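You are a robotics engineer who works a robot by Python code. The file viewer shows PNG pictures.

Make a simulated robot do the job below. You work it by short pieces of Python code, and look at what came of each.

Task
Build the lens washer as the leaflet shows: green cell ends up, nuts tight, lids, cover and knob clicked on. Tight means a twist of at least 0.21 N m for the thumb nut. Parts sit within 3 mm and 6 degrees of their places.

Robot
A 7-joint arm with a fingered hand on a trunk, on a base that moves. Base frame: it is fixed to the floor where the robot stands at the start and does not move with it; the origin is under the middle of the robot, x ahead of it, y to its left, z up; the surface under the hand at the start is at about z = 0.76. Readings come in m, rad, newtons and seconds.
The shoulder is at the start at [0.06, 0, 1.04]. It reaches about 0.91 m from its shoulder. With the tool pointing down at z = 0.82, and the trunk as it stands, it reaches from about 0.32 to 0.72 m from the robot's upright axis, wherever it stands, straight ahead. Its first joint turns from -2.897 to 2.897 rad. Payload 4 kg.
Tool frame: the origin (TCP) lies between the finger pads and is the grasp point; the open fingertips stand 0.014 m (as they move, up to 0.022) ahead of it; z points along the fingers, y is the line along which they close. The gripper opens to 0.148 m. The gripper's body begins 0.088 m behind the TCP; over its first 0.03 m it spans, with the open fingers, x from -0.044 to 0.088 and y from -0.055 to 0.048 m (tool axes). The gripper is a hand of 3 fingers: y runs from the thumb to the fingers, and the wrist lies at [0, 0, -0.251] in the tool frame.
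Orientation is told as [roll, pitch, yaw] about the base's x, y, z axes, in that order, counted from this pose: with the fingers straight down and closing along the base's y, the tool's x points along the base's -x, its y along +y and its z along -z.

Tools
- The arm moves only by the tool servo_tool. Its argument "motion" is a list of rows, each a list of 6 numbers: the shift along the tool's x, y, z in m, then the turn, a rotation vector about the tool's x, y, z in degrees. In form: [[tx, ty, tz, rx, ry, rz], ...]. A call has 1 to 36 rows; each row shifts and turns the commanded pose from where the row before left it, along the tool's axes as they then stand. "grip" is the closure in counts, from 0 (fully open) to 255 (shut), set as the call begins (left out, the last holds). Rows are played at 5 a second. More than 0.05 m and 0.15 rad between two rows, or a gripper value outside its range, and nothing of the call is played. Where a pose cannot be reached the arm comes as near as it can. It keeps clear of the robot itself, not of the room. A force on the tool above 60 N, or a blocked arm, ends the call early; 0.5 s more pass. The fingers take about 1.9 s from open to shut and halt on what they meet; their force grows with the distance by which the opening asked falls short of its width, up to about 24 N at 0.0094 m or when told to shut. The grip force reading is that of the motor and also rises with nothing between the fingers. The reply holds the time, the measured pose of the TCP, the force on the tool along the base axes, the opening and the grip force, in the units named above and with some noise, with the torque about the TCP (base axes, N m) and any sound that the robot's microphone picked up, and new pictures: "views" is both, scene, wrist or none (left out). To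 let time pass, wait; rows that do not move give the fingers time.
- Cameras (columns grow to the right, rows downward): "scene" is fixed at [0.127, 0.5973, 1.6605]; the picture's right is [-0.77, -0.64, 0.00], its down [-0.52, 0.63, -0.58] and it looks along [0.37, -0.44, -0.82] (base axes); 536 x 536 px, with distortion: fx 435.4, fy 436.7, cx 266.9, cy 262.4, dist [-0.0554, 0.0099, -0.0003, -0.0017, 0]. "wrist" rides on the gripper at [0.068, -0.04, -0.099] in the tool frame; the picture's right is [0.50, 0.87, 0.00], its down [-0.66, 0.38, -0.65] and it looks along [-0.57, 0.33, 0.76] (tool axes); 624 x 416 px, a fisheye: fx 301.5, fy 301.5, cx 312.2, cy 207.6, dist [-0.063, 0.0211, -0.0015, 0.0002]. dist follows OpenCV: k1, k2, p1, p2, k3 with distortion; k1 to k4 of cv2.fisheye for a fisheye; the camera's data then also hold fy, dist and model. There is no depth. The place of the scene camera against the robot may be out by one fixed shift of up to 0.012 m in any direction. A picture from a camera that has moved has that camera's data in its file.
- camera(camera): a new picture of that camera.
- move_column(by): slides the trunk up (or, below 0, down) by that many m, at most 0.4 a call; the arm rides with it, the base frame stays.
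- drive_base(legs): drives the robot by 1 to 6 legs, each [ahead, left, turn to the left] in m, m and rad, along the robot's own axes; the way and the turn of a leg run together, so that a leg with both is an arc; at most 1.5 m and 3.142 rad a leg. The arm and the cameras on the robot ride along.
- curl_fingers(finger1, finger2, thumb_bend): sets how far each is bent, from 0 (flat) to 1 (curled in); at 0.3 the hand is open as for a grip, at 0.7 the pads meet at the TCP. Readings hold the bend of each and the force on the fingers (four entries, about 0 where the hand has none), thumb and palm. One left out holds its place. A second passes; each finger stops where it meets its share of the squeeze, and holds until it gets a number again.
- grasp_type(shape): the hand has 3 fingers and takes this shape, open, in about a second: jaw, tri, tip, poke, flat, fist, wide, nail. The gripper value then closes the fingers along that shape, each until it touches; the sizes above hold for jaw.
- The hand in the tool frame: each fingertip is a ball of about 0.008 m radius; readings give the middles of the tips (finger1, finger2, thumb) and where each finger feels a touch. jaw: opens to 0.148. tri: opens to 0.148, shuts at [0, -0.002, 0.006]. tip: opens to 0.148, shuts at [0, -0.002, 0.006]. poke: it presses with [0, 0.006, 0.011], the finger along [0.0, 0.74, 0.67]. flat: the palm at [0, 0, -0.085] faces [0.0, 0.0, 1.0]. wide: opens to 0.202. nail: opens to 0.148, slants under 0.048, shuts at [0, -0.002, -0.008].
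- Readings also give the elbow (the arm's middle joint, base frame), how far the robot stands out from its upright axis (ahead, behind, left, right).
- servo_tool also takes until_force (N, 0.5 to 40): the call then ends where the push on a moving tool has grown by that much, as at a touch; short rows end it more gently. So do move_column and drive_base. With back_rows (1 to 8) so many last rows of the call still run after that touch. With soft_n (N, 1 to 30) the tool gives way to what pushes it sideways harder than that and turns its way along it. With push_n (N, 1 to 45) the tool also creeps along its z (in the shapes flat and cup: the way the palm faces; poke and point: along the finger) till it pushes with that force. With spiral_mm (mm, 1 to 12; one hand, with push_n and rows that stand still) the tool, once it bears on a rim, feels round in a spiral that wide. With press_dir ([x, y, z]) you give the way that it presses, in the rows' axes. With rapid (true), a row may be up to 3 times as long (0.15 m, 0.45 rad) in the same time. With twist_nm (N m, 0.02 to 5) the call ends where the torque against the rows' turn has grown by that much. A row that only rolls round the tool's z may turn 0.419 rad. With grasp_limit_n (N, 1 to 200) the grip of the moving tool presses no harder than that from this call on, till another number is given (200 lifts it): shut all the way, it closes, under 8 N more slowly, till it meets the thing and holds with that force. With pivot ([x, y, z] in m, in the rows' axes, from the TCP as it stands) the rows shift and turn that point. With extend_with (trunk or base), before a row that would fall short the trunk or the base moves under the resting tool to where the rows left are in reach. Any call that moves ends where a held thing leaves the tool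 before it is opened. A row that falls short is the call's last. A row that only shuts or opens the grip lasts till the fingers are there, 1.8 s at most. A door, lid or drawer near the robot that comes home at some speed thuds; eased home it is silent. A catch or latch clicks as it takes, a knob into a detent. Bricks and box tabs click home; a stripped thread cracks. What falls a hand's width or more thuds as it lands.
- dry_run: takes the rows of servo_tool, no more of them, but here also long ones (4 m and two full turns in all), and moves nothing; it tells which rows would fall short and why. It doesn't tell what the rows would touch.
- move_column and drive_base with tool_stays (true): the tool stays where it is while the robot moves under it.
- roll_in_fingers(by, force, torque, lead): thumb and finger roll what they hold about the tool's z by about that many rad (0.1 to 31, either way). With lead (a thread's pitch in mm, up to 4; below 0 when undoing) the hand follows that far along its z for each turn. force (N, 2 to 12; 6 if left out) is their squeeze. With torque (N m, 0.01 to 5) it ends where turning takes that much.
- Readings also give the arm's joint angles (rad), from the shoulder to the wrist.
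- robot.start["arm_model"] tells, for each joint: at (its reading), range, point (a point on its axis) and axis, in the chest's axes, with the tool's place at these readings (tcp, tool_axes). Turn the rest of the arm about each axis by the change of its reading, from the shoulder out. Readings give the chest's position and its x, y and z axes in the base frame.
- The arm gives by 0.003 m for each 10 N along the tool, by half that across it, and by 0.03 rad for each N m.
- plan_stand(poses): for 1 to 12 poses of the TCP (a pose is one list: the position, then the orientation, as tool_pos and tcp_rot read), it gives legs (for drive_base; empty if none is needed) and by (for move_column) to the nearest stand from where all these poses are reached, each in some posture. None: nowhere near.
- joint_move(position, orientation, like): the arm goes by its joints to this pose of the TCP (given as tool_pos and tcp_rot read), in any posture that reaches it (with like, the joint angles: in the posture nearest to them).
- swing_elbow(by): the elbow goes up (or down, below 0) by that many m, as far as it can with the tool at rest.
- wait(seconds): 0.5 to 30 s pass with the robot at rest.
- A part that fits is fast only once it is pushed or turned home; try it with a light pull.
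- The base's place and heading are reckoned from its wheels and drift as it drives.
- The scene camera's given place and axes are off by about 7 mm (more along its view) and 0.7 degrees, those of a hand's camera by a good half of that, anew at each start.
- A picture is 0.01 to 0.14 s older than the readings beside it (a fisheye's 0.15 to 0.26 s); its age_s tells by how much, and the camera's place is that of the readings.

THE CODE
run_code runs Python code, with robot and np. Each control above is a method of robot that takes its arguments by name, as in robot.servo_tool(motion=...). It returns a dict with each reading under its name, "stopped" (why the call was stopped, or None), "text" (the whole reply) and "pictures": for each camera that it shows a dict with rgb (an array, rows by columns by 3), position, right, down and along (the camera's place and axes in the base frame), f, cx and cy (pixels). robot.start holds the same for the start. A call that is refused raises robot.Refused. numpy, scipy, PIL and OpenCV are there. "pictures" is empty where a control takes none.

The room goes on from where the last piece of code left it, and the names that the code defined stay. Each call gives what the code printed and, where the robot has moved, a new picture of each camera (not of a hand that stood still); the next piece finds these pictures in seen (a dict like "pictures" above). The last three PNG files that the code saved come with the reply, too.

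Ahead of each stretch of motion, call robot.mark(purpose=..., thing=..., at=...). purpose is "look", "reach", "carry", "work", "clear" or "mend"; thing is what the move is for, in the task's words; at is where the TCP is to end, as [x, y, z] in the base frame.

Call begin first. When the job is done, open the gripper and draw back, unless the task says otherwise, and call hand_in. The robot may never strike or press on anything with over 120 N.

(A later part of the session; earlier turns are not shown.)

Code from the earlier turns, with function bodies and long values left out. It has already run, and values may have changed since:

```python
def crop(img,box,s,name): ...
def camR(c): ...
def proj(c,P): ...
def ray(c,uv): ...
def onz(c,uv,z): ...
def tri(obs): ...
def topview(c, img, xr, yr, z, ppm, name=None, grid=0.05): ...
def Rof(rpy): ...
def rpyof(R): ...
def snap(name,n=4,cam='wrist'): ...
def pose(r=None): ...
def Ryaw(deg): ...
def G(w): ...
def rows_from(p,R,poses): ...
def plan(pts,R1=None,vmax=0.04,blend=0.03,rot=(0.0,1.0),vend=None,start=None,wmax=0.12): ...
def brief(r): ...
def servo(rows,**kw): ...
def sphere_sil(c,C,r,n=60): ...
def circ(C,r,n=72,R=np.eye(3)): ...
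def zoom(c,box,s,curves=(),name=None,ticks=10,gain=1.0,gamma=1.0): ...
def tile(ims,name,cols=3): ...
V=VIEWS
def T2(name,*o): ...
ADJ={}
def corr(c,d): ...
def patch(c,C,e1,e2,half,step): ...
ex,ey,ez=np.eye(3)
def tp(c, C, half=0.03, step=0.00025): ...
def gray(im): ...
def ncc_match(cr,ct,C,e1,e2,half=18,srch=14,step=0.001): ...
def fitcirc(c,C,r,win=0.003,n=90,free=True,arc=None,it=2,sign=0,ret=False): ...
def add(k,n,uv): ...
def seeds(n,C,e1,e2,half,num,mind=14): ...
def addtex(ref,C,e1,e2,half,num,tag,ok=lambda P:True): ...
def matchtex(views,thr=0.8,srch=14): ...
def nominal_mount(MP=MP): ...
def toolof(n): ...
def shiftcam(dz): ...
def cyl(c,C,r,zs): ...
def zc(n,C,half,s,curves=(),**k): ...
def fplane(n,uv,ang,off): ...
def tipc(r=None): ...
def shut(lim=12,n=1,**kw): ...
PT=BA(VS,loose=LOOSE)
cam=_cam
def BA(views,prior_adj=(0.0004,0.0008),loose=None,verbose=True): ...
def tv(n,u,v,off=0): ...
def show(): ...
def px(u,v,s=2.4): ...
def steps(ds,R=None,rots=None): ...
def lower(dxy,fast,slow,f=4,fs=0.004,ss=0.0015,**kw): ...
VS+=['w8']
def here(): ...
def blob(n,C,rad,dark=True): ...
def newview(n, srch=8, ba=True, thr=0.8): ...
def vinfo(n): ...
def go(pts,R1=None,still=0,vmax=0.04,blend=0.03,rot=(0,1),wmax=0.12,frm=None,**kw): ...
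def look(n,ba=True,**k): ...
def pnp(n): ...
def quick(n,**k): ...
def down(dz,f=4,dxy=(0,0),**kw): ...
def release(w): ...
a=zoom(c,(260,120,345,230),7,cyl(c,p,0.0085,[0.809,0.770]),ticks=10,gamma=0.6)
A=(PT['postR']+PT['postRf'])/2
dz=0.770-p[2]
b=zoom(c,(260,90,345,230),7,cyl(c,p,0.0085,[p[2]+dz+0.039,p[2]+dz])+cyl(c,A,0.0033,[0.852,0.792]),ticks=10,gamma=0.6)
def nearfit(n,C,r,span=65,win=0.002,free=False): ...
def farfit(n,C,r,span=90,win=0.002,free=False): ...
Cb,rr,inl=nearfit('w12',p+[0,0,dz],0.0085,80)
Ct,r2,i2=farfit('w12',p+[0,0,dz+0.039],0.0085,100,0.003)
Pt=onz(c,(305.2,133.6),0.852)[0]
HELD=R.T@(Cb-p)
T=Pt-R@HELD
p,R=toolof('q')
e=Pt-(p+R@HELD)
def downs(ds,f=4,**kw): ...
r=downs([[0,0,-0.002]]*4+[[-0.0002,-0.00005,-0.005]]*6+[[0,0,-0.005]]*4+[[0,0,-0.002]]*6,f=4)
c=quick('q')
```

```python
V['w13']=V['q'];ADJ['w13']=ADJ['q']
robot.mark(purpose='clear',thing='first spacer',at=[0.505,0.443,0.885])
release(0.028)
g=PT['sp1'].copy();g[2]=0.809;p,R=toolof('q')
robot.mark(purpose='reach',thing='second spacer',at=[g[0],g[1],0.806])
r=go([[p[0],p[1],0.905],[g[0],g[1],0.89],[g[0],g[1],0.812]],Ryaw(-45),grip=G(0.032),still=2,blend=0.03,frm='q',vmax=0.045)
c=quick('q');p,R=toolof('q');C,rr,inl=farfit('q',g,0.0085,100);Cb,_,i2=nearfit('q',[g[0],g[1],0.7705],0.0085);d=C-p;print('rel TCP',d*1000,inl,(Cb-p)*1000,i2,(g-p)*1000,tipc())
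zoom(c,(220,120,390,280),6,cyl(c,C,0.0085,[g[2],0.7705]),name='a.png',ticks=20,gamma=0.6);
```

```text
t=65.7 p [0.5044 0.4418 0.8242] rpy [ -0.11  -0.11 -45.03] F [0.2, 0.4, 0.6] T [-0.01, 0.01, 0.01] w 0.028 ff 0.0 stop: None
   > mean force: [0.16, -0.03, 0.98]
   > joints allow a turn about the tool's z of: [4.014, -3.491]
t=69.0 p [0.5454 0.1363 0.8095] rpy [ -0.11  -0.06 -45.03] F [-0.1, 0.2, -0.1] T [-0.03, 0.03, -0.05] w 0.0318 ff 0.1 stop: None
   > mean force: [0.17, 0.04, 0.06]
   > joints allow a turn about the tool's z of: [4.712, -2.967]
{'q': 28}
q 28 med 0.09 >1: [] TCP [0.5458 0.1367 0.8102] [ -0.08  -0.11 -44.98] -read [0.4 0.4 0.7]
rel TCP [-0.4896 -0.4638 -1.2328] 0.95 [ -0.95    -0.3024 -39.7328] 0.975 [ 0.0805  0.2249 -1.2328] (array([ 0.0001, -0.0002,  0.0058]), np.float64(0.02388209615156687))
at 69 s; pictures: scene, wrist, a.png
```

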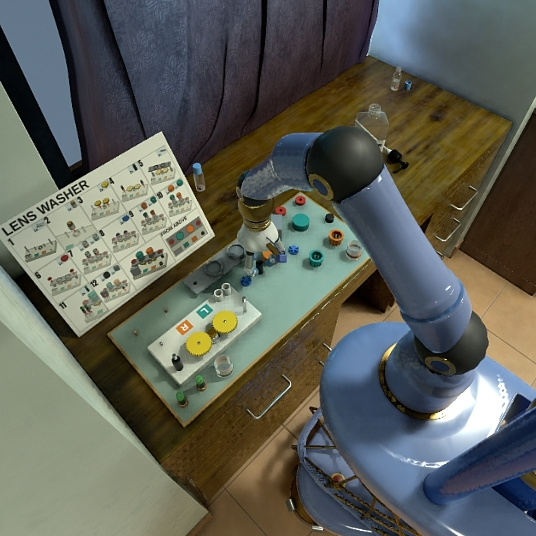

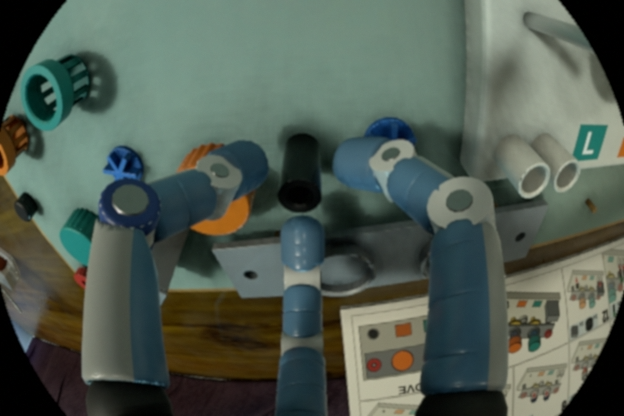

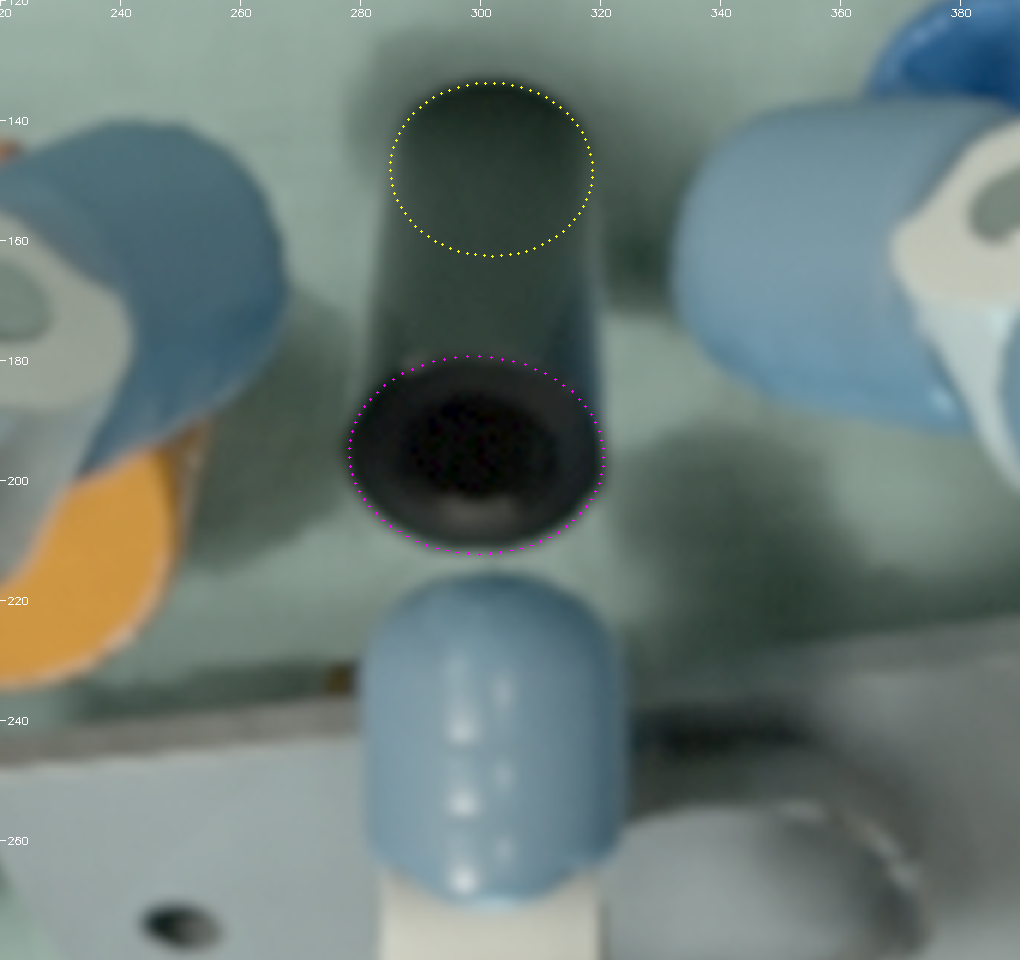

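```python
V['w14']=V['q'];ADJ['w14']=ADJ['q']
r=servo(steps([[-0.0007,-0.0014,-0.0045]]))
r=shut(7)
c=quick('q');p,R=toolof('q');dz=0.7705-p[2]
assert 0.008<r['gripper_width']<0.02
robot.mark(purpose='carry',thing='second spacer',at=[0.488,0.252,0.827])
A=(PT['postL']+PT['postLf'])/2
r=go([[p[0],p[1],0.90],[A[0],A[1],0.935],[A[0],A[1],0.911]],Ryaw(-20),still=2,blend=0.04,rot=(0.15,0.8),frm='q',grasp_limit_n=12)
c=look('w15');p,R=toolof('w15');print(r['fingertips'],tipc())
Cb,rr,inl=nearfit('w15',p+[0,0,dz],0.0085,80);Ct,r2,i2=farfit('w15',p+[0,0,dz+0.0385],0.0085,100,0.003)
print('bottom',(Cb-p)*1000,inl,'top',(Ct-p)*1000,i2)
zoom(c,(260,80,345,230),7,cyl(c,Cb,0.0085,[Cb[2]])+cyl(c,Ct,0.0085,[Ct[2]])+cyl(c,A,0.0036,[0.852,0.792]),ticks=10,gamma=0.6,name='a.png');print(A)
```

```text
t=69.6 p [0.5451 0.1352 0.8073] rpy [ -0.11  -0.11 -45.03] F [-0.5, 0.5, -0.1] T [0.01, 0.0, 0.0] w 0.0318 ff 0.1 stop: None
   > joints allow a turn about the tool's z of: [4.712, -2.967]
t=71.0 p [0.545  0.1352 0.8073] rpy [ -0.11  -0.11 -45.03] F [-0.4, 0.1, 0.0] T [0.0, -0.02, 0.02] w 0.0156 ff 7.1 stop: None
   > mean force: [-0.11, 0.19, -0.05]
   > touch: [[0.0063, 0.0044, 0.0057], [-0.0075, 0.0042, 0.0055], [-0.0003, -0.0096, 0.0049]]
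   > joints allow a turn about the tool's z of: [4.712, -2.967]
[[0.0111, 0.0058, 0.0062], [-0.0128, 0.0072, 0.0049], [-0.0001, -0.0152, 0.0056]] [6.1, 6.1, 0.0, 0.0, 5.7, 0.0] (array([-0.0013, -0.0011,  0.0056]), np.float64(0.014173736034997487))
{'q': 31}
q 31 med 0.09 >1: [] TCP [0.5452 0.136  0.8064] [ -0.14  -0.06 -44.97] -read [ 0.2  0.8 -0.9]
t=73.3 p [0.4875 0.2502 0.9121] rpy [  0.23   0.   -20.11] F [0.7, -0.8, -0.8] T [0.02, -0.01, 0.0] w 0.0153 ff 12.0 stop: None
   > mean force: [0.34, 0.16, -0.02]
   > touch: [[0.0056, 0.0037, 0.0061], [-0.0082, 0.0047, 0.005], [0.0001, -0.0094, 0.0047]]
   > joints allow a turn about the tool's z of: [5.061, -2.094]
{'w15': 76}
w15 76 med 0.07 >1: ['L14'] TCP [0.488  0.2512 0.9127] [  0.24   0.01 -20.09] -read [0.5 1.  0.6]
[[0.0111, 0.0058, 0.0062], [-0.0128, 0.0072, 0.0049], [0.0, -0.0143, 0.0049]] (array([-0.0013, -0.0005,  0.0053]), np.float64(0.013867739381609746))
bottom [  1.4286  -0.6072 -35.9317] 0.85 top [ 2.6604 -0.6144  2.5683] 0.475
[0.4884 0.252  0.8221]
at 73 s; pictures: scene, wrist, a.png
```

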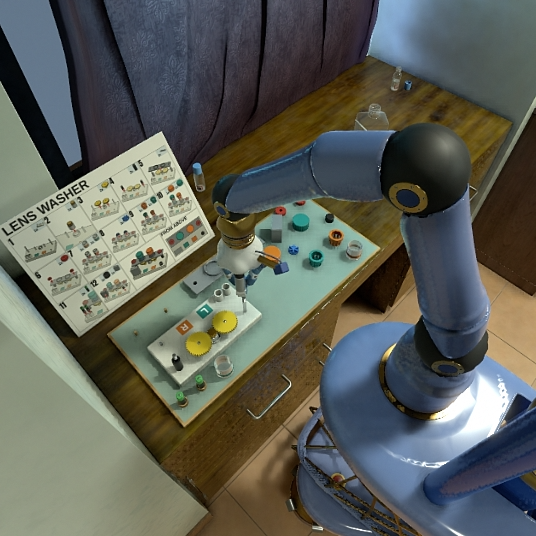

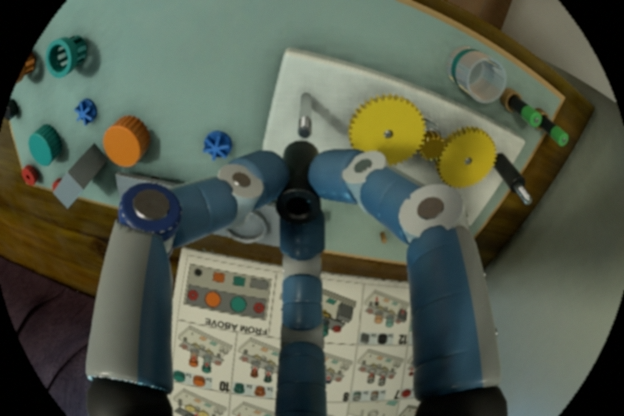

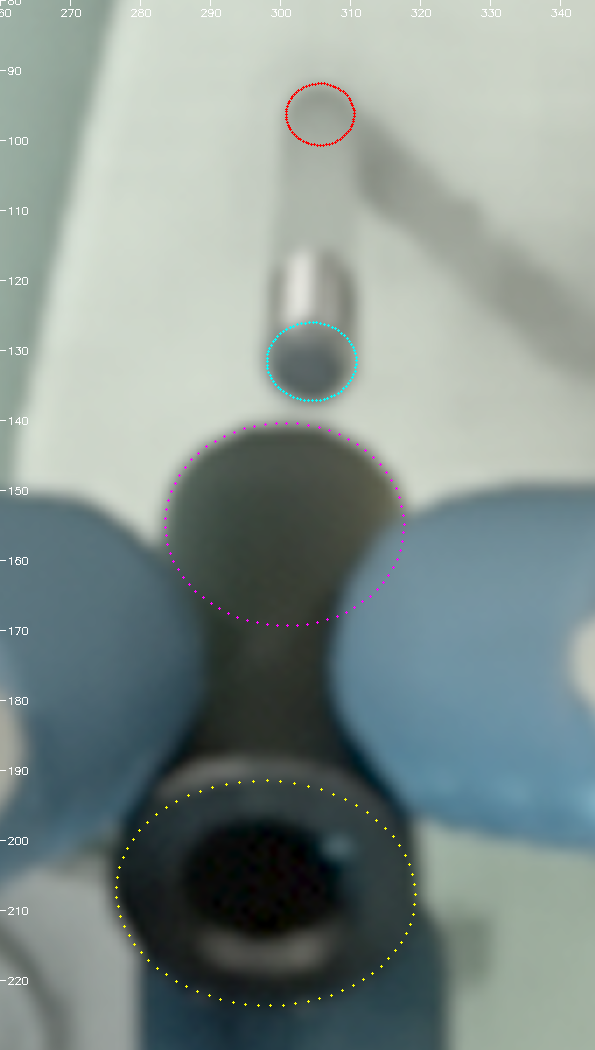

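```python
Pt=onz(c,(304.2,131.8),0.852)[0];print(Pt);add('postL','w15',(304.2,131.8))
HELD=R.T@(Cb-p);T=Pt-R@HELD
r=go([[T[0],T[1],p[2]-0.008],[T[0],T[1],T[2]+0.004]],Ryaw(-20),still=2,vmax=0.01,frm='w15')
c=quick('q');p,R=toolof('q');e=Pt-(p+R@HELD);print('err',e*1000)
if np.hypot(*e[:2])<0.0015:
    r=downs([[e[0],e[1],-0.002]]+[[0,0,-0.002]]*3+[[-0.0001,0,-0.005]]*6+[[0,0,-0.005]]*4+[[0,0,-0.002]]*6,f=4)
    c=quick('q');zoom(c,(200,80,400,260),4,name='a.png',gamma=0.7);
```

```text
[0.4886 0.2519 0.852 ]
t=74.5 p [0.4873 0.2521 0.8902] rpy [  0.23   0.   -20.11] F [-0.5, -0.8, 0.0] T [0.0, 0.0, 0.01] w 0.0154 ff 11.4 stop: None
   > mean force: [0.11, 0.06, 0.09]
   > touch: [[0.0061, 0.0042, 0.0062], [-0.0077, 0.0045, 0.0049], [-0.0005, -0.0084, 0.0044]]
   > joints allow a turn about the tool's z of: [5.061, -2.967]
{'q': 69}
q 69 med 0.07 >1: [] TCP [0.4877 0.2537 0.891 ] [  0.34   0.   -20.07] -read [0.4 1.6 0.8]
err [-0.5739 -1.262  -3.0743]
t=78.9 p [0.4856 0.2511 0.8265] rpy [ -0.17   0.34 -20.23] F [2.8, 1.9, 2.2] T [0.02, -0.04, 0.03] w 0.0157 ff 11.7 stop: stopped in row 19: the force on the tool changed by as much as was asked; the commanded pose now lies on the row's line, as far along as the tool got
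   > touch: [[0.0061, 0.0028, 0.0043], [-0.009, 0.005, 0.0055], [0.0001, -0.009, 0.0054]]
   > joints allow a turn about the tool's z of: [5.061, -2.967]
   > stopped in row 19: the force on the tool changed by as much as was asked; the commanded pose now lies on the row's line, as far along as the tool got
here [0.4866 0.2521 0.8267] [[0.0105, 0.0058, 0.0046], [-0.013, 0.0075, 0.0052], [0.0, -0.0143, 0.0049]]
{'q': 21}
q 21 med 0.08 >1: [] TCP [0.4865 0.2522 0.8271] [ -0.08   0.26 -20.04] -read [0.9 1.1 0.6]
at 79 s; pictures: scene, wrist, a.png
```

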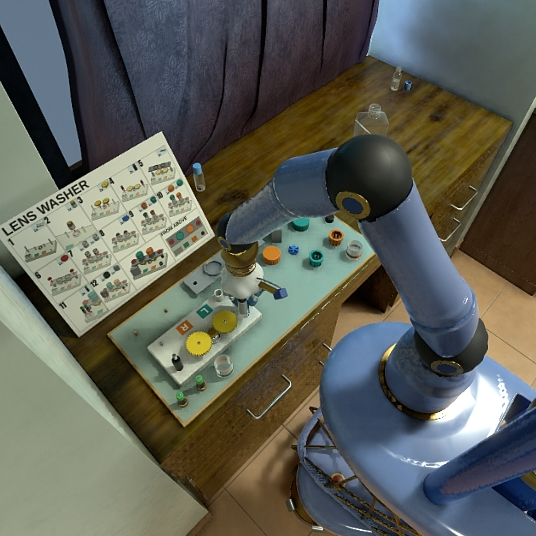

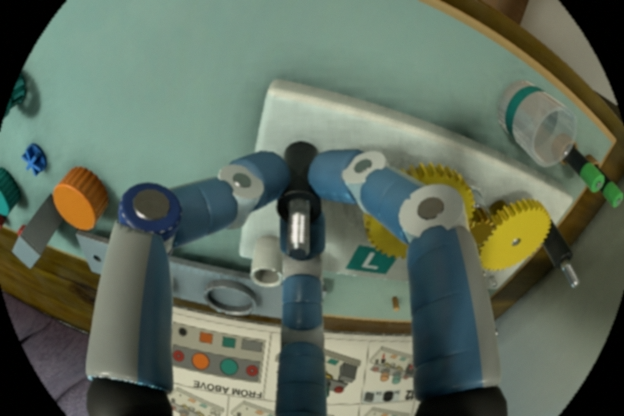

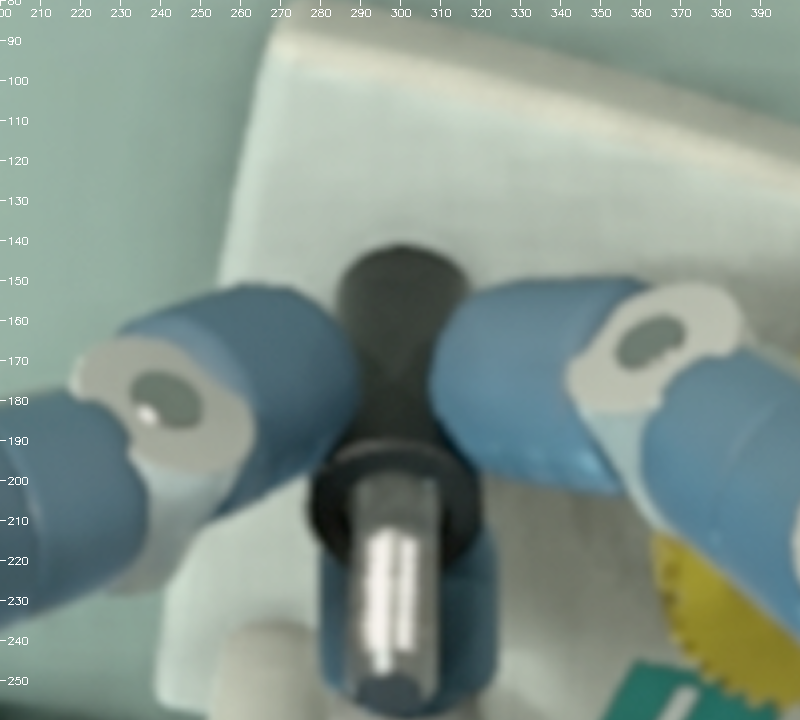

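```python
V['w16']=V['q'];ADJ['w16']=ADJ['q']
Dc=(PT['dh1']+PT['dh2'])/2;Du=PT['dh2']-PT['dh1'];print(np.linalg.norm(Du),np.degrees(np.arctan2(Du[1],Du[0])),Dc);Du[2]=0;Du/=np.linalg.norm(Du);Dv=np.cross(Du,ez)
def rect(C,u,v,a,b,n=40):
    t=np.linspace(-1,1,n)[:,None];return np.r_[C+a*u+b*v*t,C-a*u+b*v*t,C+b*v+a*u*t,C-b*v+a*u*t]
def deckcurves(c,C,u):
    v=np.cross(u,ez)
    return [proj(c,rect(C,u,v,0.112,0.028)),proj(c,rect(C-[0,0,0.004],u,v,0.112,0.028))]+[(proj(c,circ(C+s*0.037*u+[0,0,0.006],r)),2) for s in(-1,1) for r in(0.0225,0.0195)]+[(proj(c,circ(C+s*0.0961*u,0.0045,24)),3) for s in(-1,1)]
a=zoom(cam('w2'),(270,190,470,310),6,deckcurves(cam('w2'),Dc,Du),gamma=0.8)
b=zoom(cam('w9'),(0,40,200,160),6,deckcurves(cam('w9'),Dc,Du),gamma=0.8)
tile([a,b],'a.png',1)
zoom(cam('w14'),(190,170,570,310),4,deckcurves(cam('w14'),Dc,Du),gamma=0.7,name='b.png');
```

```text
0.19219125441032012 84.51445371770782 [0.6264 0.1751 0.7866]
at 79 s; pictures: a.png, b.png
```

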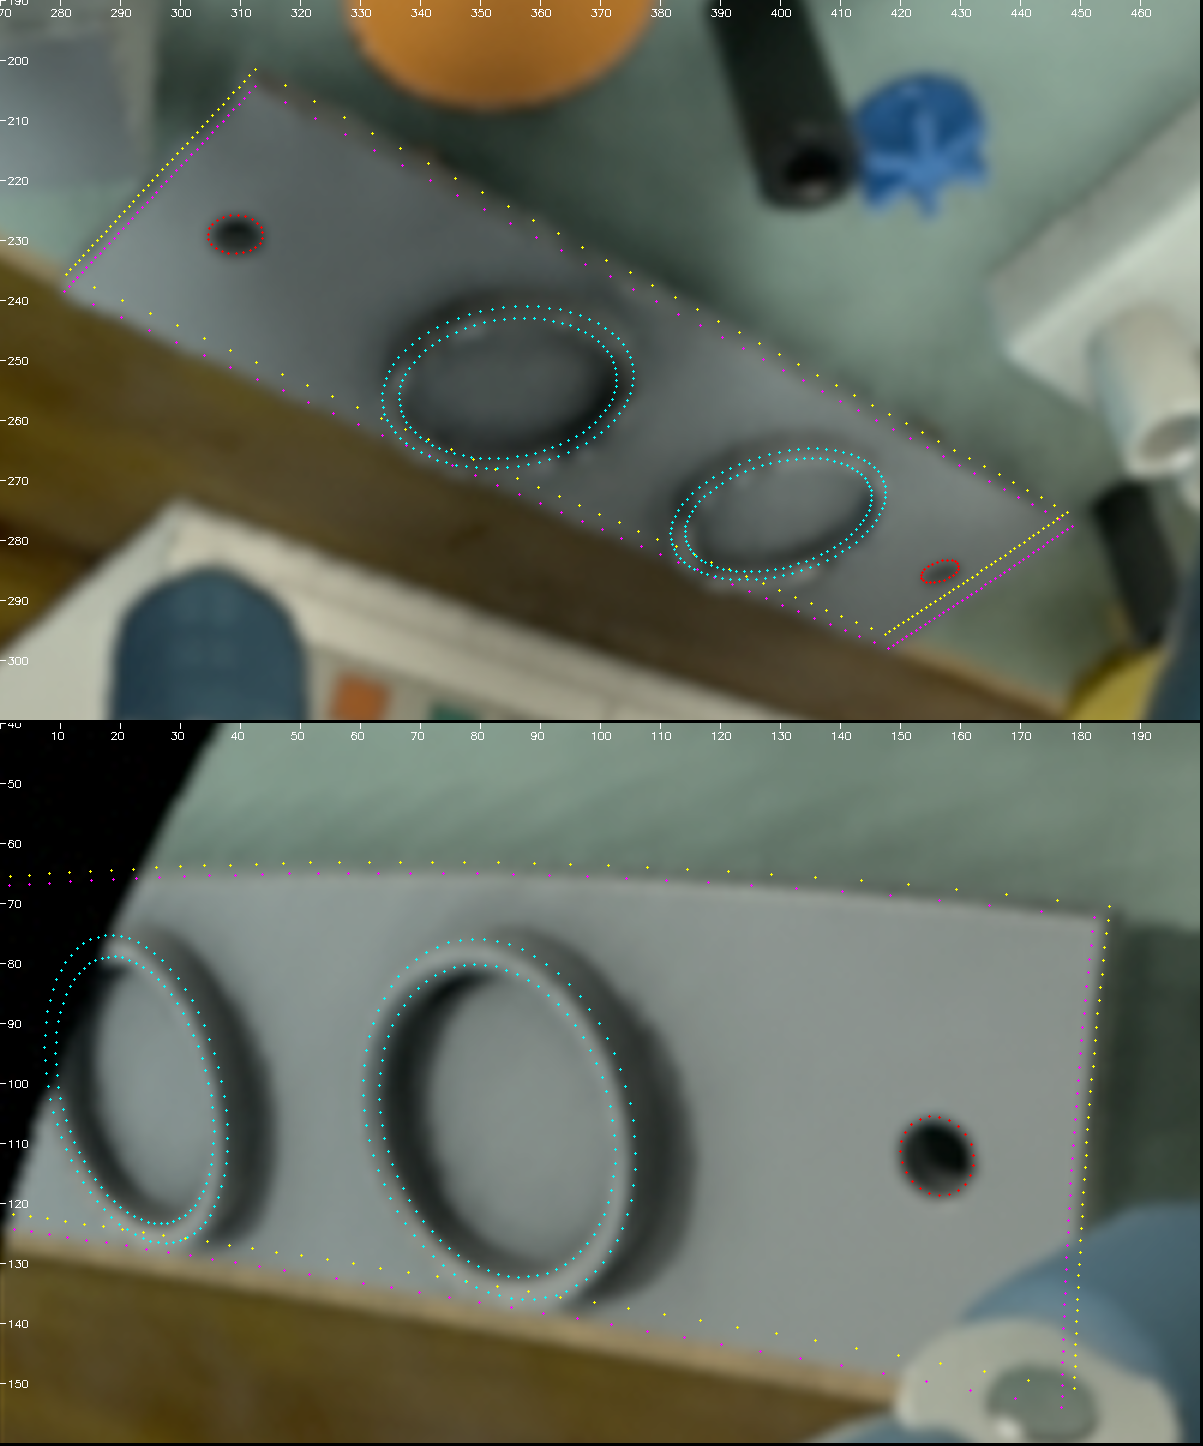

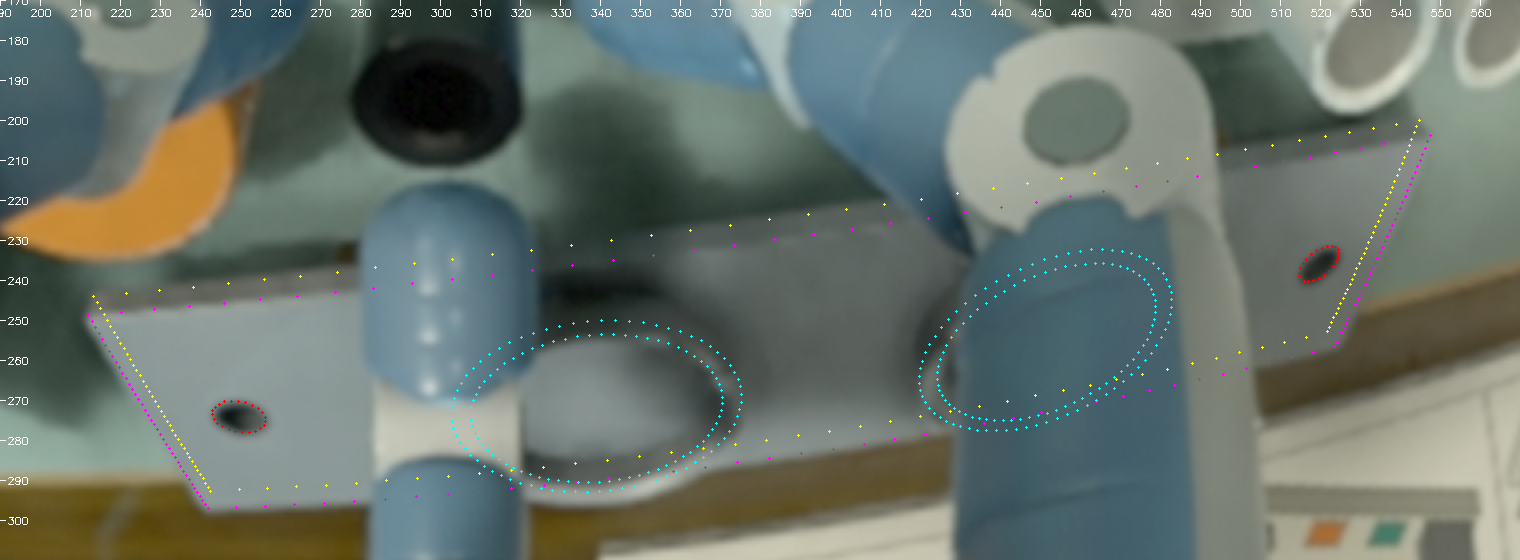

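```python
robot.mark(purpose='clear',thing='second spacer',at=[0.487,0.252,0.88])
release(0.028)
p,R=toolof('q');T=Dc+Dv*0.012;T[2]=0.790
robot.mark(purpose='reach',thing='deck',at=list(T))
r=go([[p[0],p[1],0.876]],frm='q',vmax=0.03)
r=go([[p[0]+0.02,p[1]-0.01,0.89],[T[0],T[1],0.87],[T[0],T[1],0.815]],Ryaw(-95.5),grip=G(0.106),still=2,blend=0.03,rot=(0,0.8))
c=look('w17');p,R=toolof('w17')
zoom(c,(60,0,560,330),3,deckcurves(c,Dc,Du),gamma=0.8,name='a.png',ticks=20);print(T)
```

```text
t=80.1 p [0.4844 0.2506 0.8267] rpy [ -0.17   0.34 -20.23] F [0.5, 1.3, -0.1] T [0.04, 0.04, -0.02] w 0.0271 ff 0.1 stop: None
   > mean force: [0.88, 0.48, 0.71]
   > joints allow a turn about the tool's z of: [5.061, -2.967]
t=81.0 p [0.4834 0.2507 0.8758] rpy [  0.     0.11 -20.  ] F [0.1, 0.1, 0.3] T [0.0, 0.01, 0.02] w 0.0266 ff 0.0 stop: None
   > joints allow a turn about the tool's z of: [5.061, -2.967]
t=85.4 p [0.639  0.1724 0.8154] rpy [ -0.06   0.23 -95.51] F [-0.6, -0.5, -0.2] T [-0.02, -0.03, -0.01] w 0.1052 ff 0.1 stop: None
   > mean force: [-0.11, 0.19, 0.06]
   > joints allow a turn about the tool's z of: [3.491, -3.665]
{'w17': 17}
w17 17 med 0.09 >1: [] TCP [0.64   0.1732 0.8144] [ -0.     0.22 -95.48] -read [ 1.   0.8 -1. ]
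[0.6383 0.1739 0.79  ]
at 85 s; pictures: scene, wrist, a.png
```

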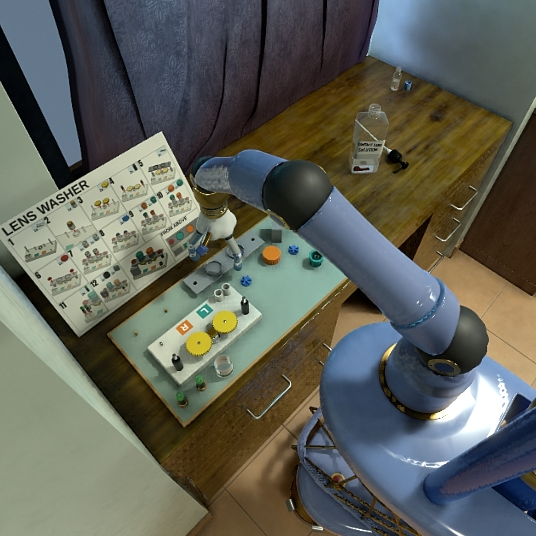

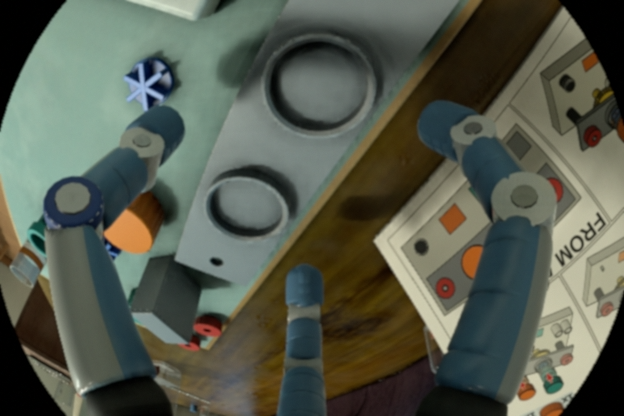

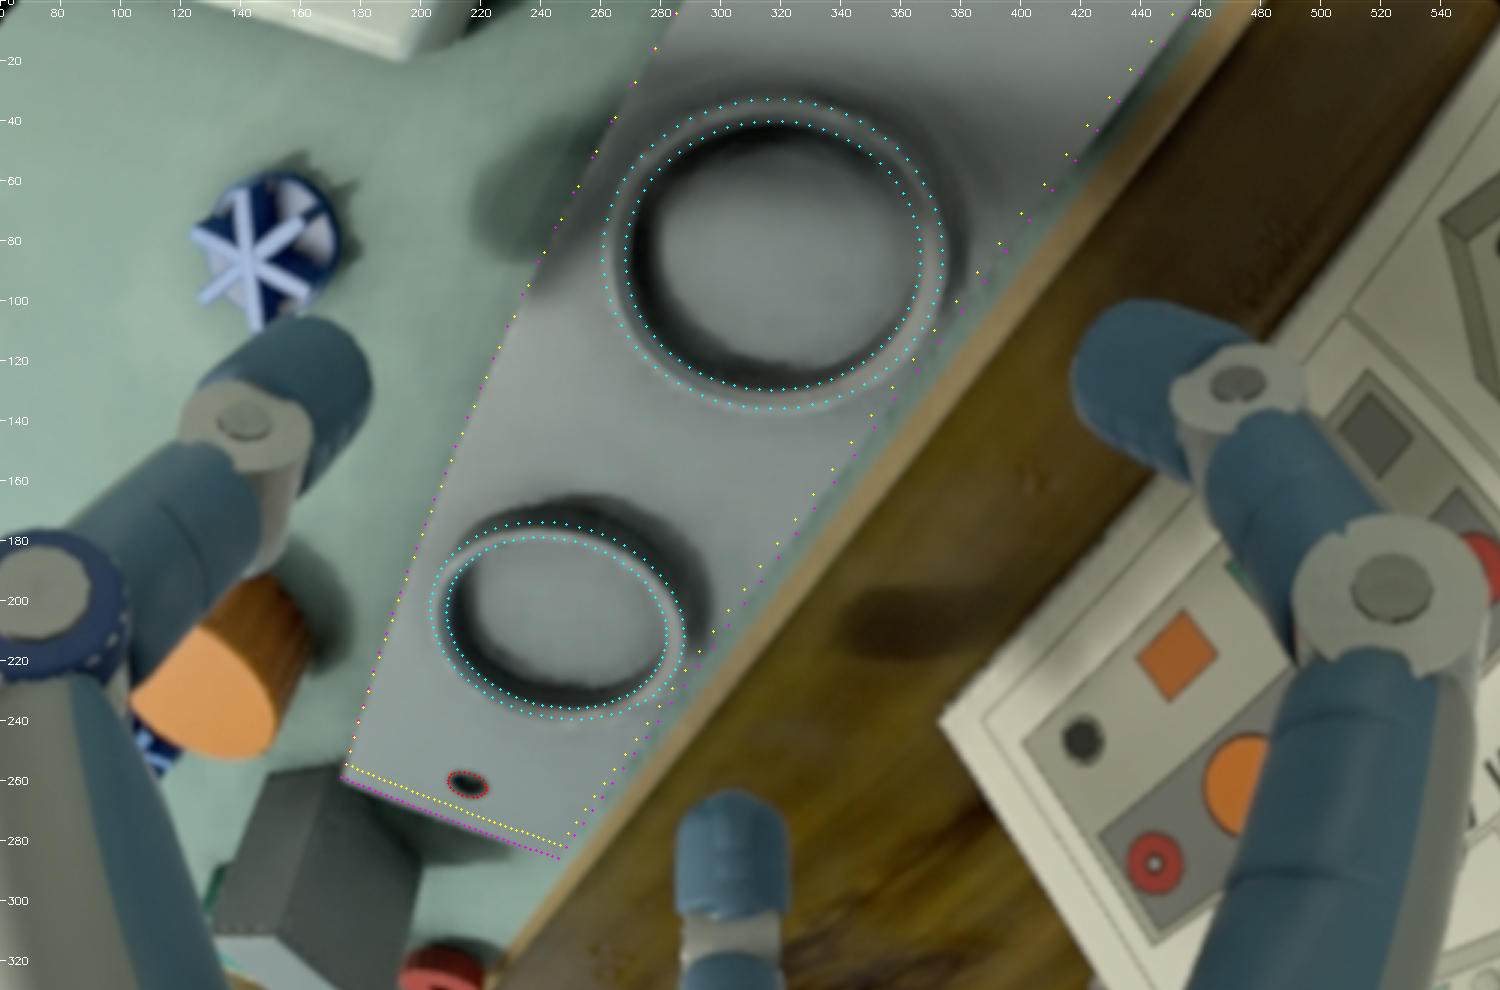

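```python
add('dh1','w17',blob('w17',PT['dh1'],0.0046))
r=go([[T[0],T[1],0.80],T],Ryaw(-95.5),vmax=0.012,frm='w17')
r=shut(14)
c=quick('q');p,R=toolof('q')
zoom(c,(60,0,560,330),3,deckcurves(c,Dc,Du),gamma=0.8,name='a.png',ticks=20);print(T)
```

```text
t=86.4 p [0.6364 0.1726 0.7887] rpy [ -0.06  -0.34 -95.4 ] F [0.1, 0.1, -0.3] T [-0.05, -0.03, -0.01] w 0.1052 ff 0.1 stop: None
   > joints allow a turn about the tool's z of: [3.665, -3.665]
t=88.5 p [0.6365 0.1724 0.7887] rpy [ -0.11  -0.23 -95.57] F [0.3, -0.2, -0.5] T [0.0, 0.03, -0.01] w 0.0741 ff 9.4 stop: None
   > mean force: [0.16, -0.01, -0.1]
   > touch: [[0.0328, 0.0135, 0.0065], -, [-0.0003, -0.043, 0.0053]]
   > joints allow a turn about the tool's z of: [3.665, -3.665]
[[0.0326, 0.0208, 0.0075], [-0.0371, 0.0219, 0.0063], [0.0, -0.0501, 0.0063]] [1.0, 0.0, 0.1, 0.0, 0.8, 0.0] (array([-0.0027, -0.0059,  0.0067]), np.float64(0.04425848499714622))
{'q': 9}
q 9 med 0.22 >1: [] TCP [0.6384 0.174  0.7888] [ -0.03  -0.23 -95.47] -read [1.9 1.6 0.1]
[0.6383 0.1739 0.79  ]
at 89 s; pictures: scene, wrist, a.png
```

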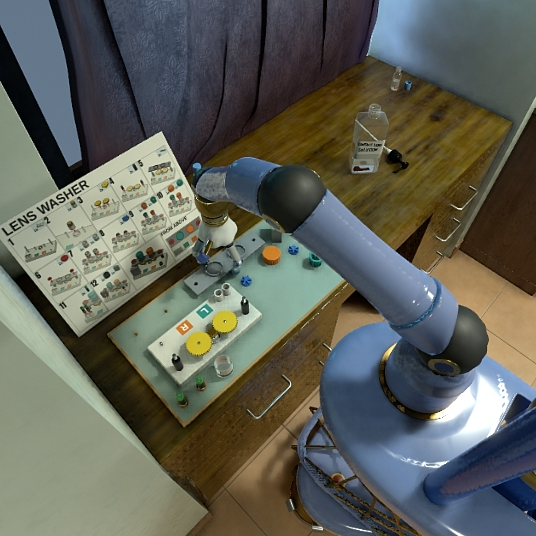

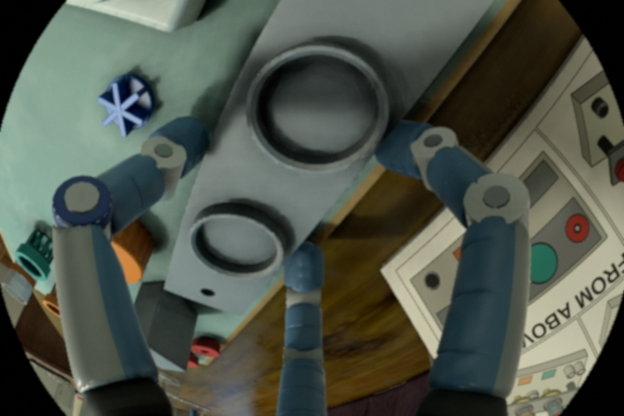

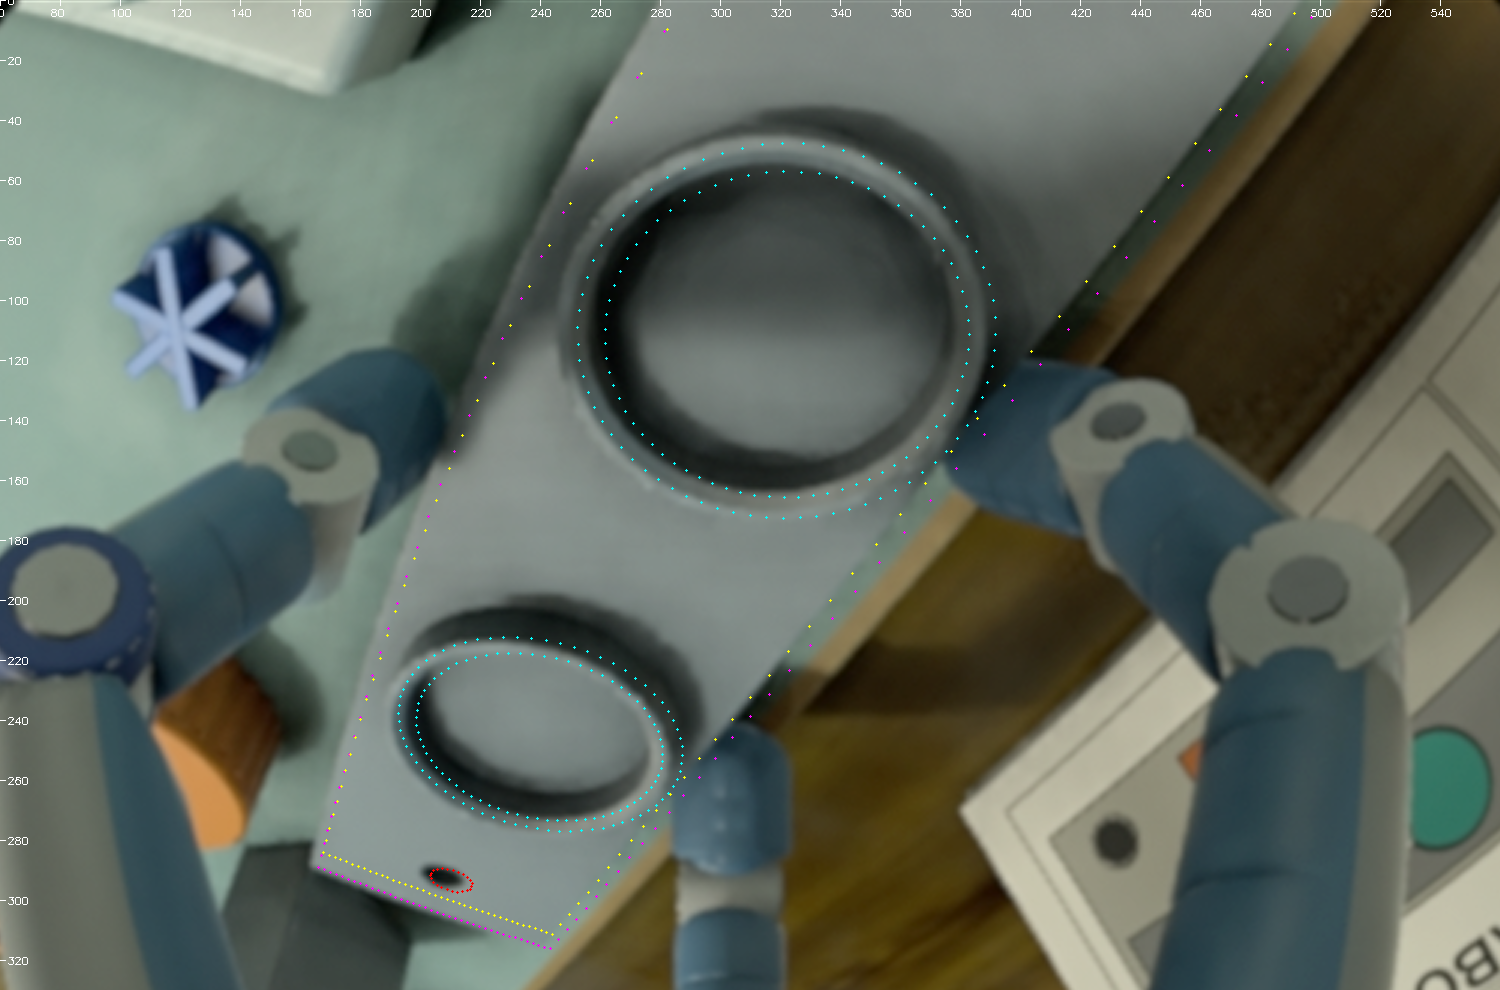

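```python
r=servo([[0]*6]*4);print(r['fingertips'],r['finger forces'],r['bend'])
c=quick('q');p,R=toolof('q')
zoom(c,(60,0,560,330),3,deckcurves(c,Dc,Du),gamma=0.8,name='a.png',ticks=20);
```

```text
t=89.8 p [0.6365 0.1723 0.7884] rpy [ -0.11  -0.23 -95.57] F [-0.1, 0.3, 0.7] T [0.01, 0.0, 0.02] w 0.0661 ff 13.9 stop: None
   > mean force: [0.31, 0.33, -0.23]
   > touch: [[0.0245, 0.0112, 0.0045], [-0.0246, 0.012, 0.005], [0.0, -0.0447, 0.0061]]
   > joints allow a turn about the tool's z of: [3.665, -3.665]
[[0.0244, 0.0163, 0.0042], [-0.025, 0.0169, 0.0038], [-0.0004, -0.0496, 0.0062]] [10.2, 8.9, 0.0, 0.1, 19.0, 0.0] [0.59, 0.59, 0.48]
{'q': 10}
q 10 med 0.14 >1: [] TCP [0.6383 0.1741 0.7888] [ -0.03  -0.26 -95.49] -read [1.8 1.8 0.4]
at 90 s; pictures: scene, wrist, a.png
```

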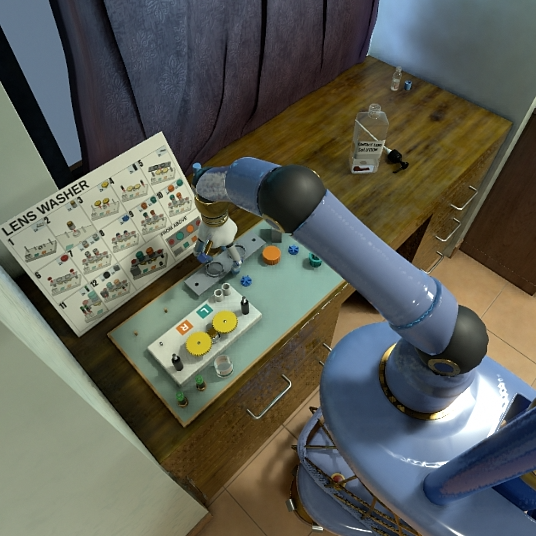

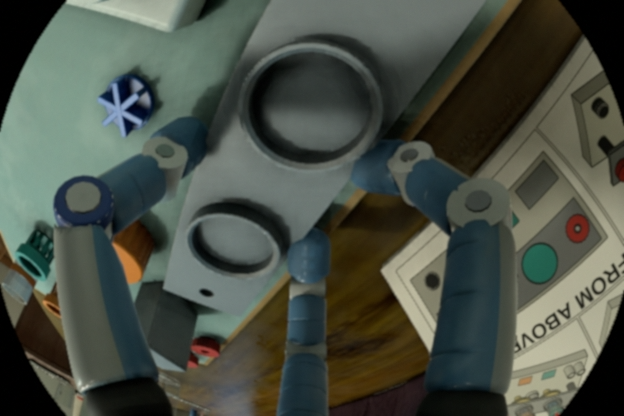

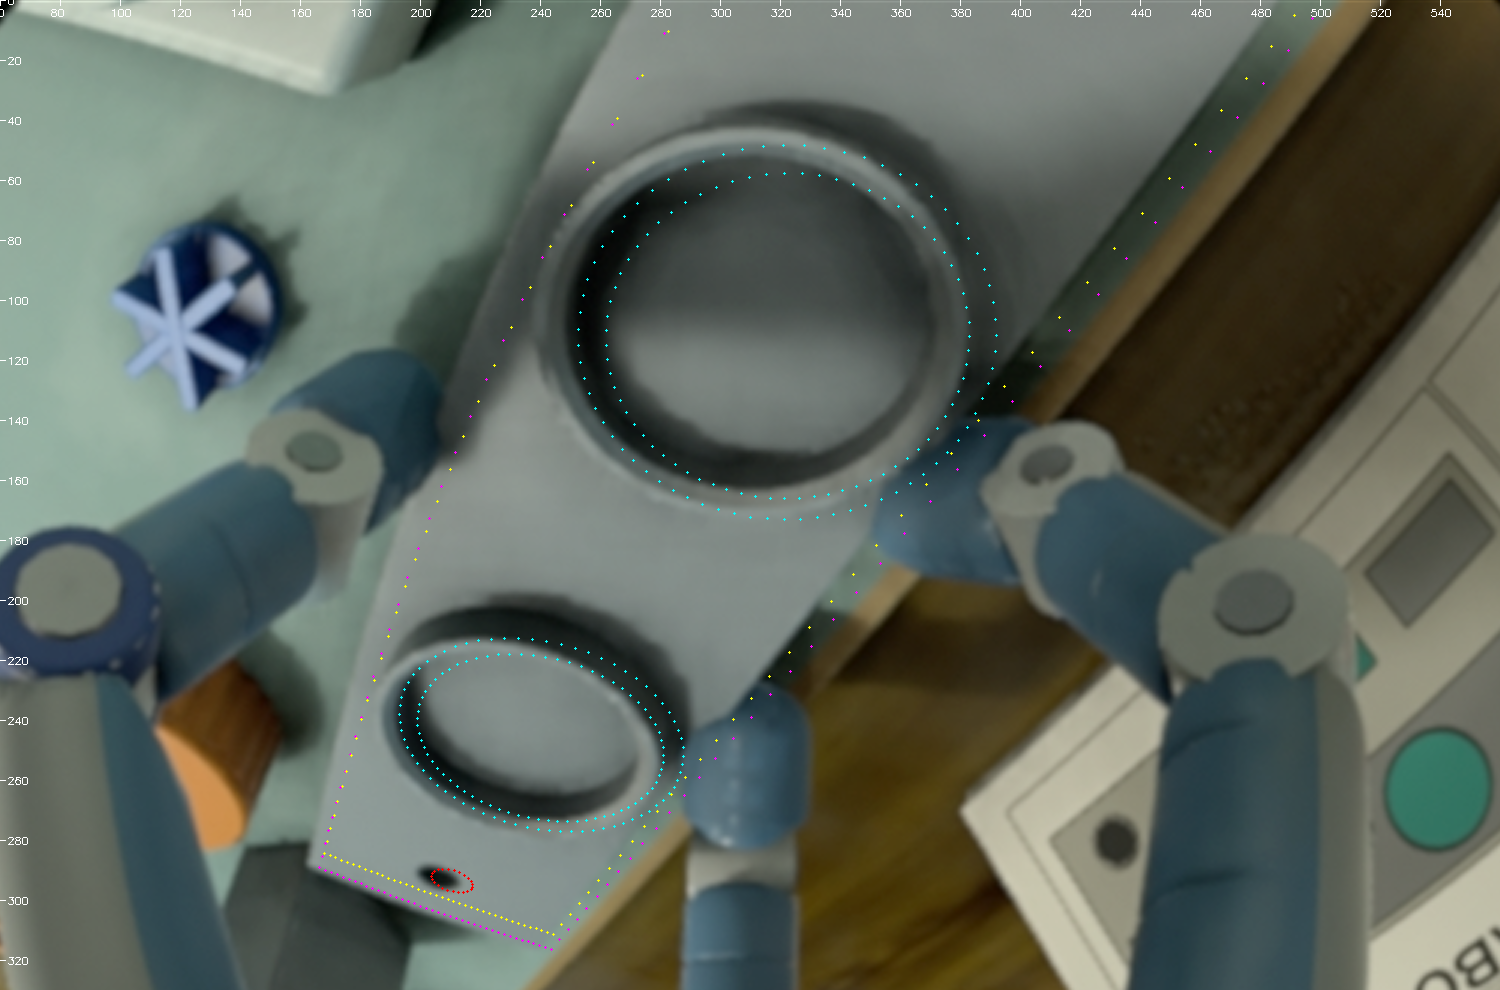

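```python
V['d0']=V['q'];ADJ['d0']=ADJ['q']
PL=np.array([0.4886,0.2519,0.852]);PR=np.array([0.5065,0.4430,0.852]);Bc=(PL+PR)/2;Bu=(PR-PL)/np.linalg.norm(PR-PL);Bv=np.cross(Bu,ez);print(np.linalg.norm(PR-PL),np.degrees(np.arctan2(Bu[1],Bu[0])))
T=Bc+Bv*0.0157
robot.mark(purpose='carry',thing='deck',at=[T[0],T[1],0.836])
r=go([[p[0],p[1],0.893],[T[0],T[1],0.893],[T[0],T[1],0.873]],Ryaw(-96),still=2,blend=0.035,vmax=0.03,frm='q')
print(r['fingertips'],r['finger forces'])
c=look('w18');s=snap('s4',4,'scene');crop(c['rgb'],(0,0,624,416),2.4,'a.png')
```

```text
0.19193649991598782 84.64881887902617
t=93.7 p [0.5126 0.345  0.8735] rpy [ -0.17   0.11 -95.97] F [0.1, -0.6, -0.6] T [0.02, -0.01, -0.03] w 0.0661 ff 13.4 stop: None
   > mean force: [0.25, -0.5, -1.18]
   > touch: [[0.024, 0.0107, 0.0057], [-0.0258, 0.0112, 0.0047], [0.0005, -0.0449, 0.0061]]
   > joints allow a turn about the tool's z of: [3.316, -4.363]
[[0.0244, 0.0163, 0.0042], [-0.0257, 0.016, 0.0049], [0.0005, -0.0497, 0.0056]] [10.1, 9.4, 0.0, 0.0, 19.3, 0.0]
{'w18': 26}
w18 26 med 0.06 >1: [] TCP [0.5135 0.3464 0.8725] [ -0.09   0.07 -95.99] -read [ 0.9  1.4 -1. ]
at 94 s; pictures: scene, wrist, a.png
```

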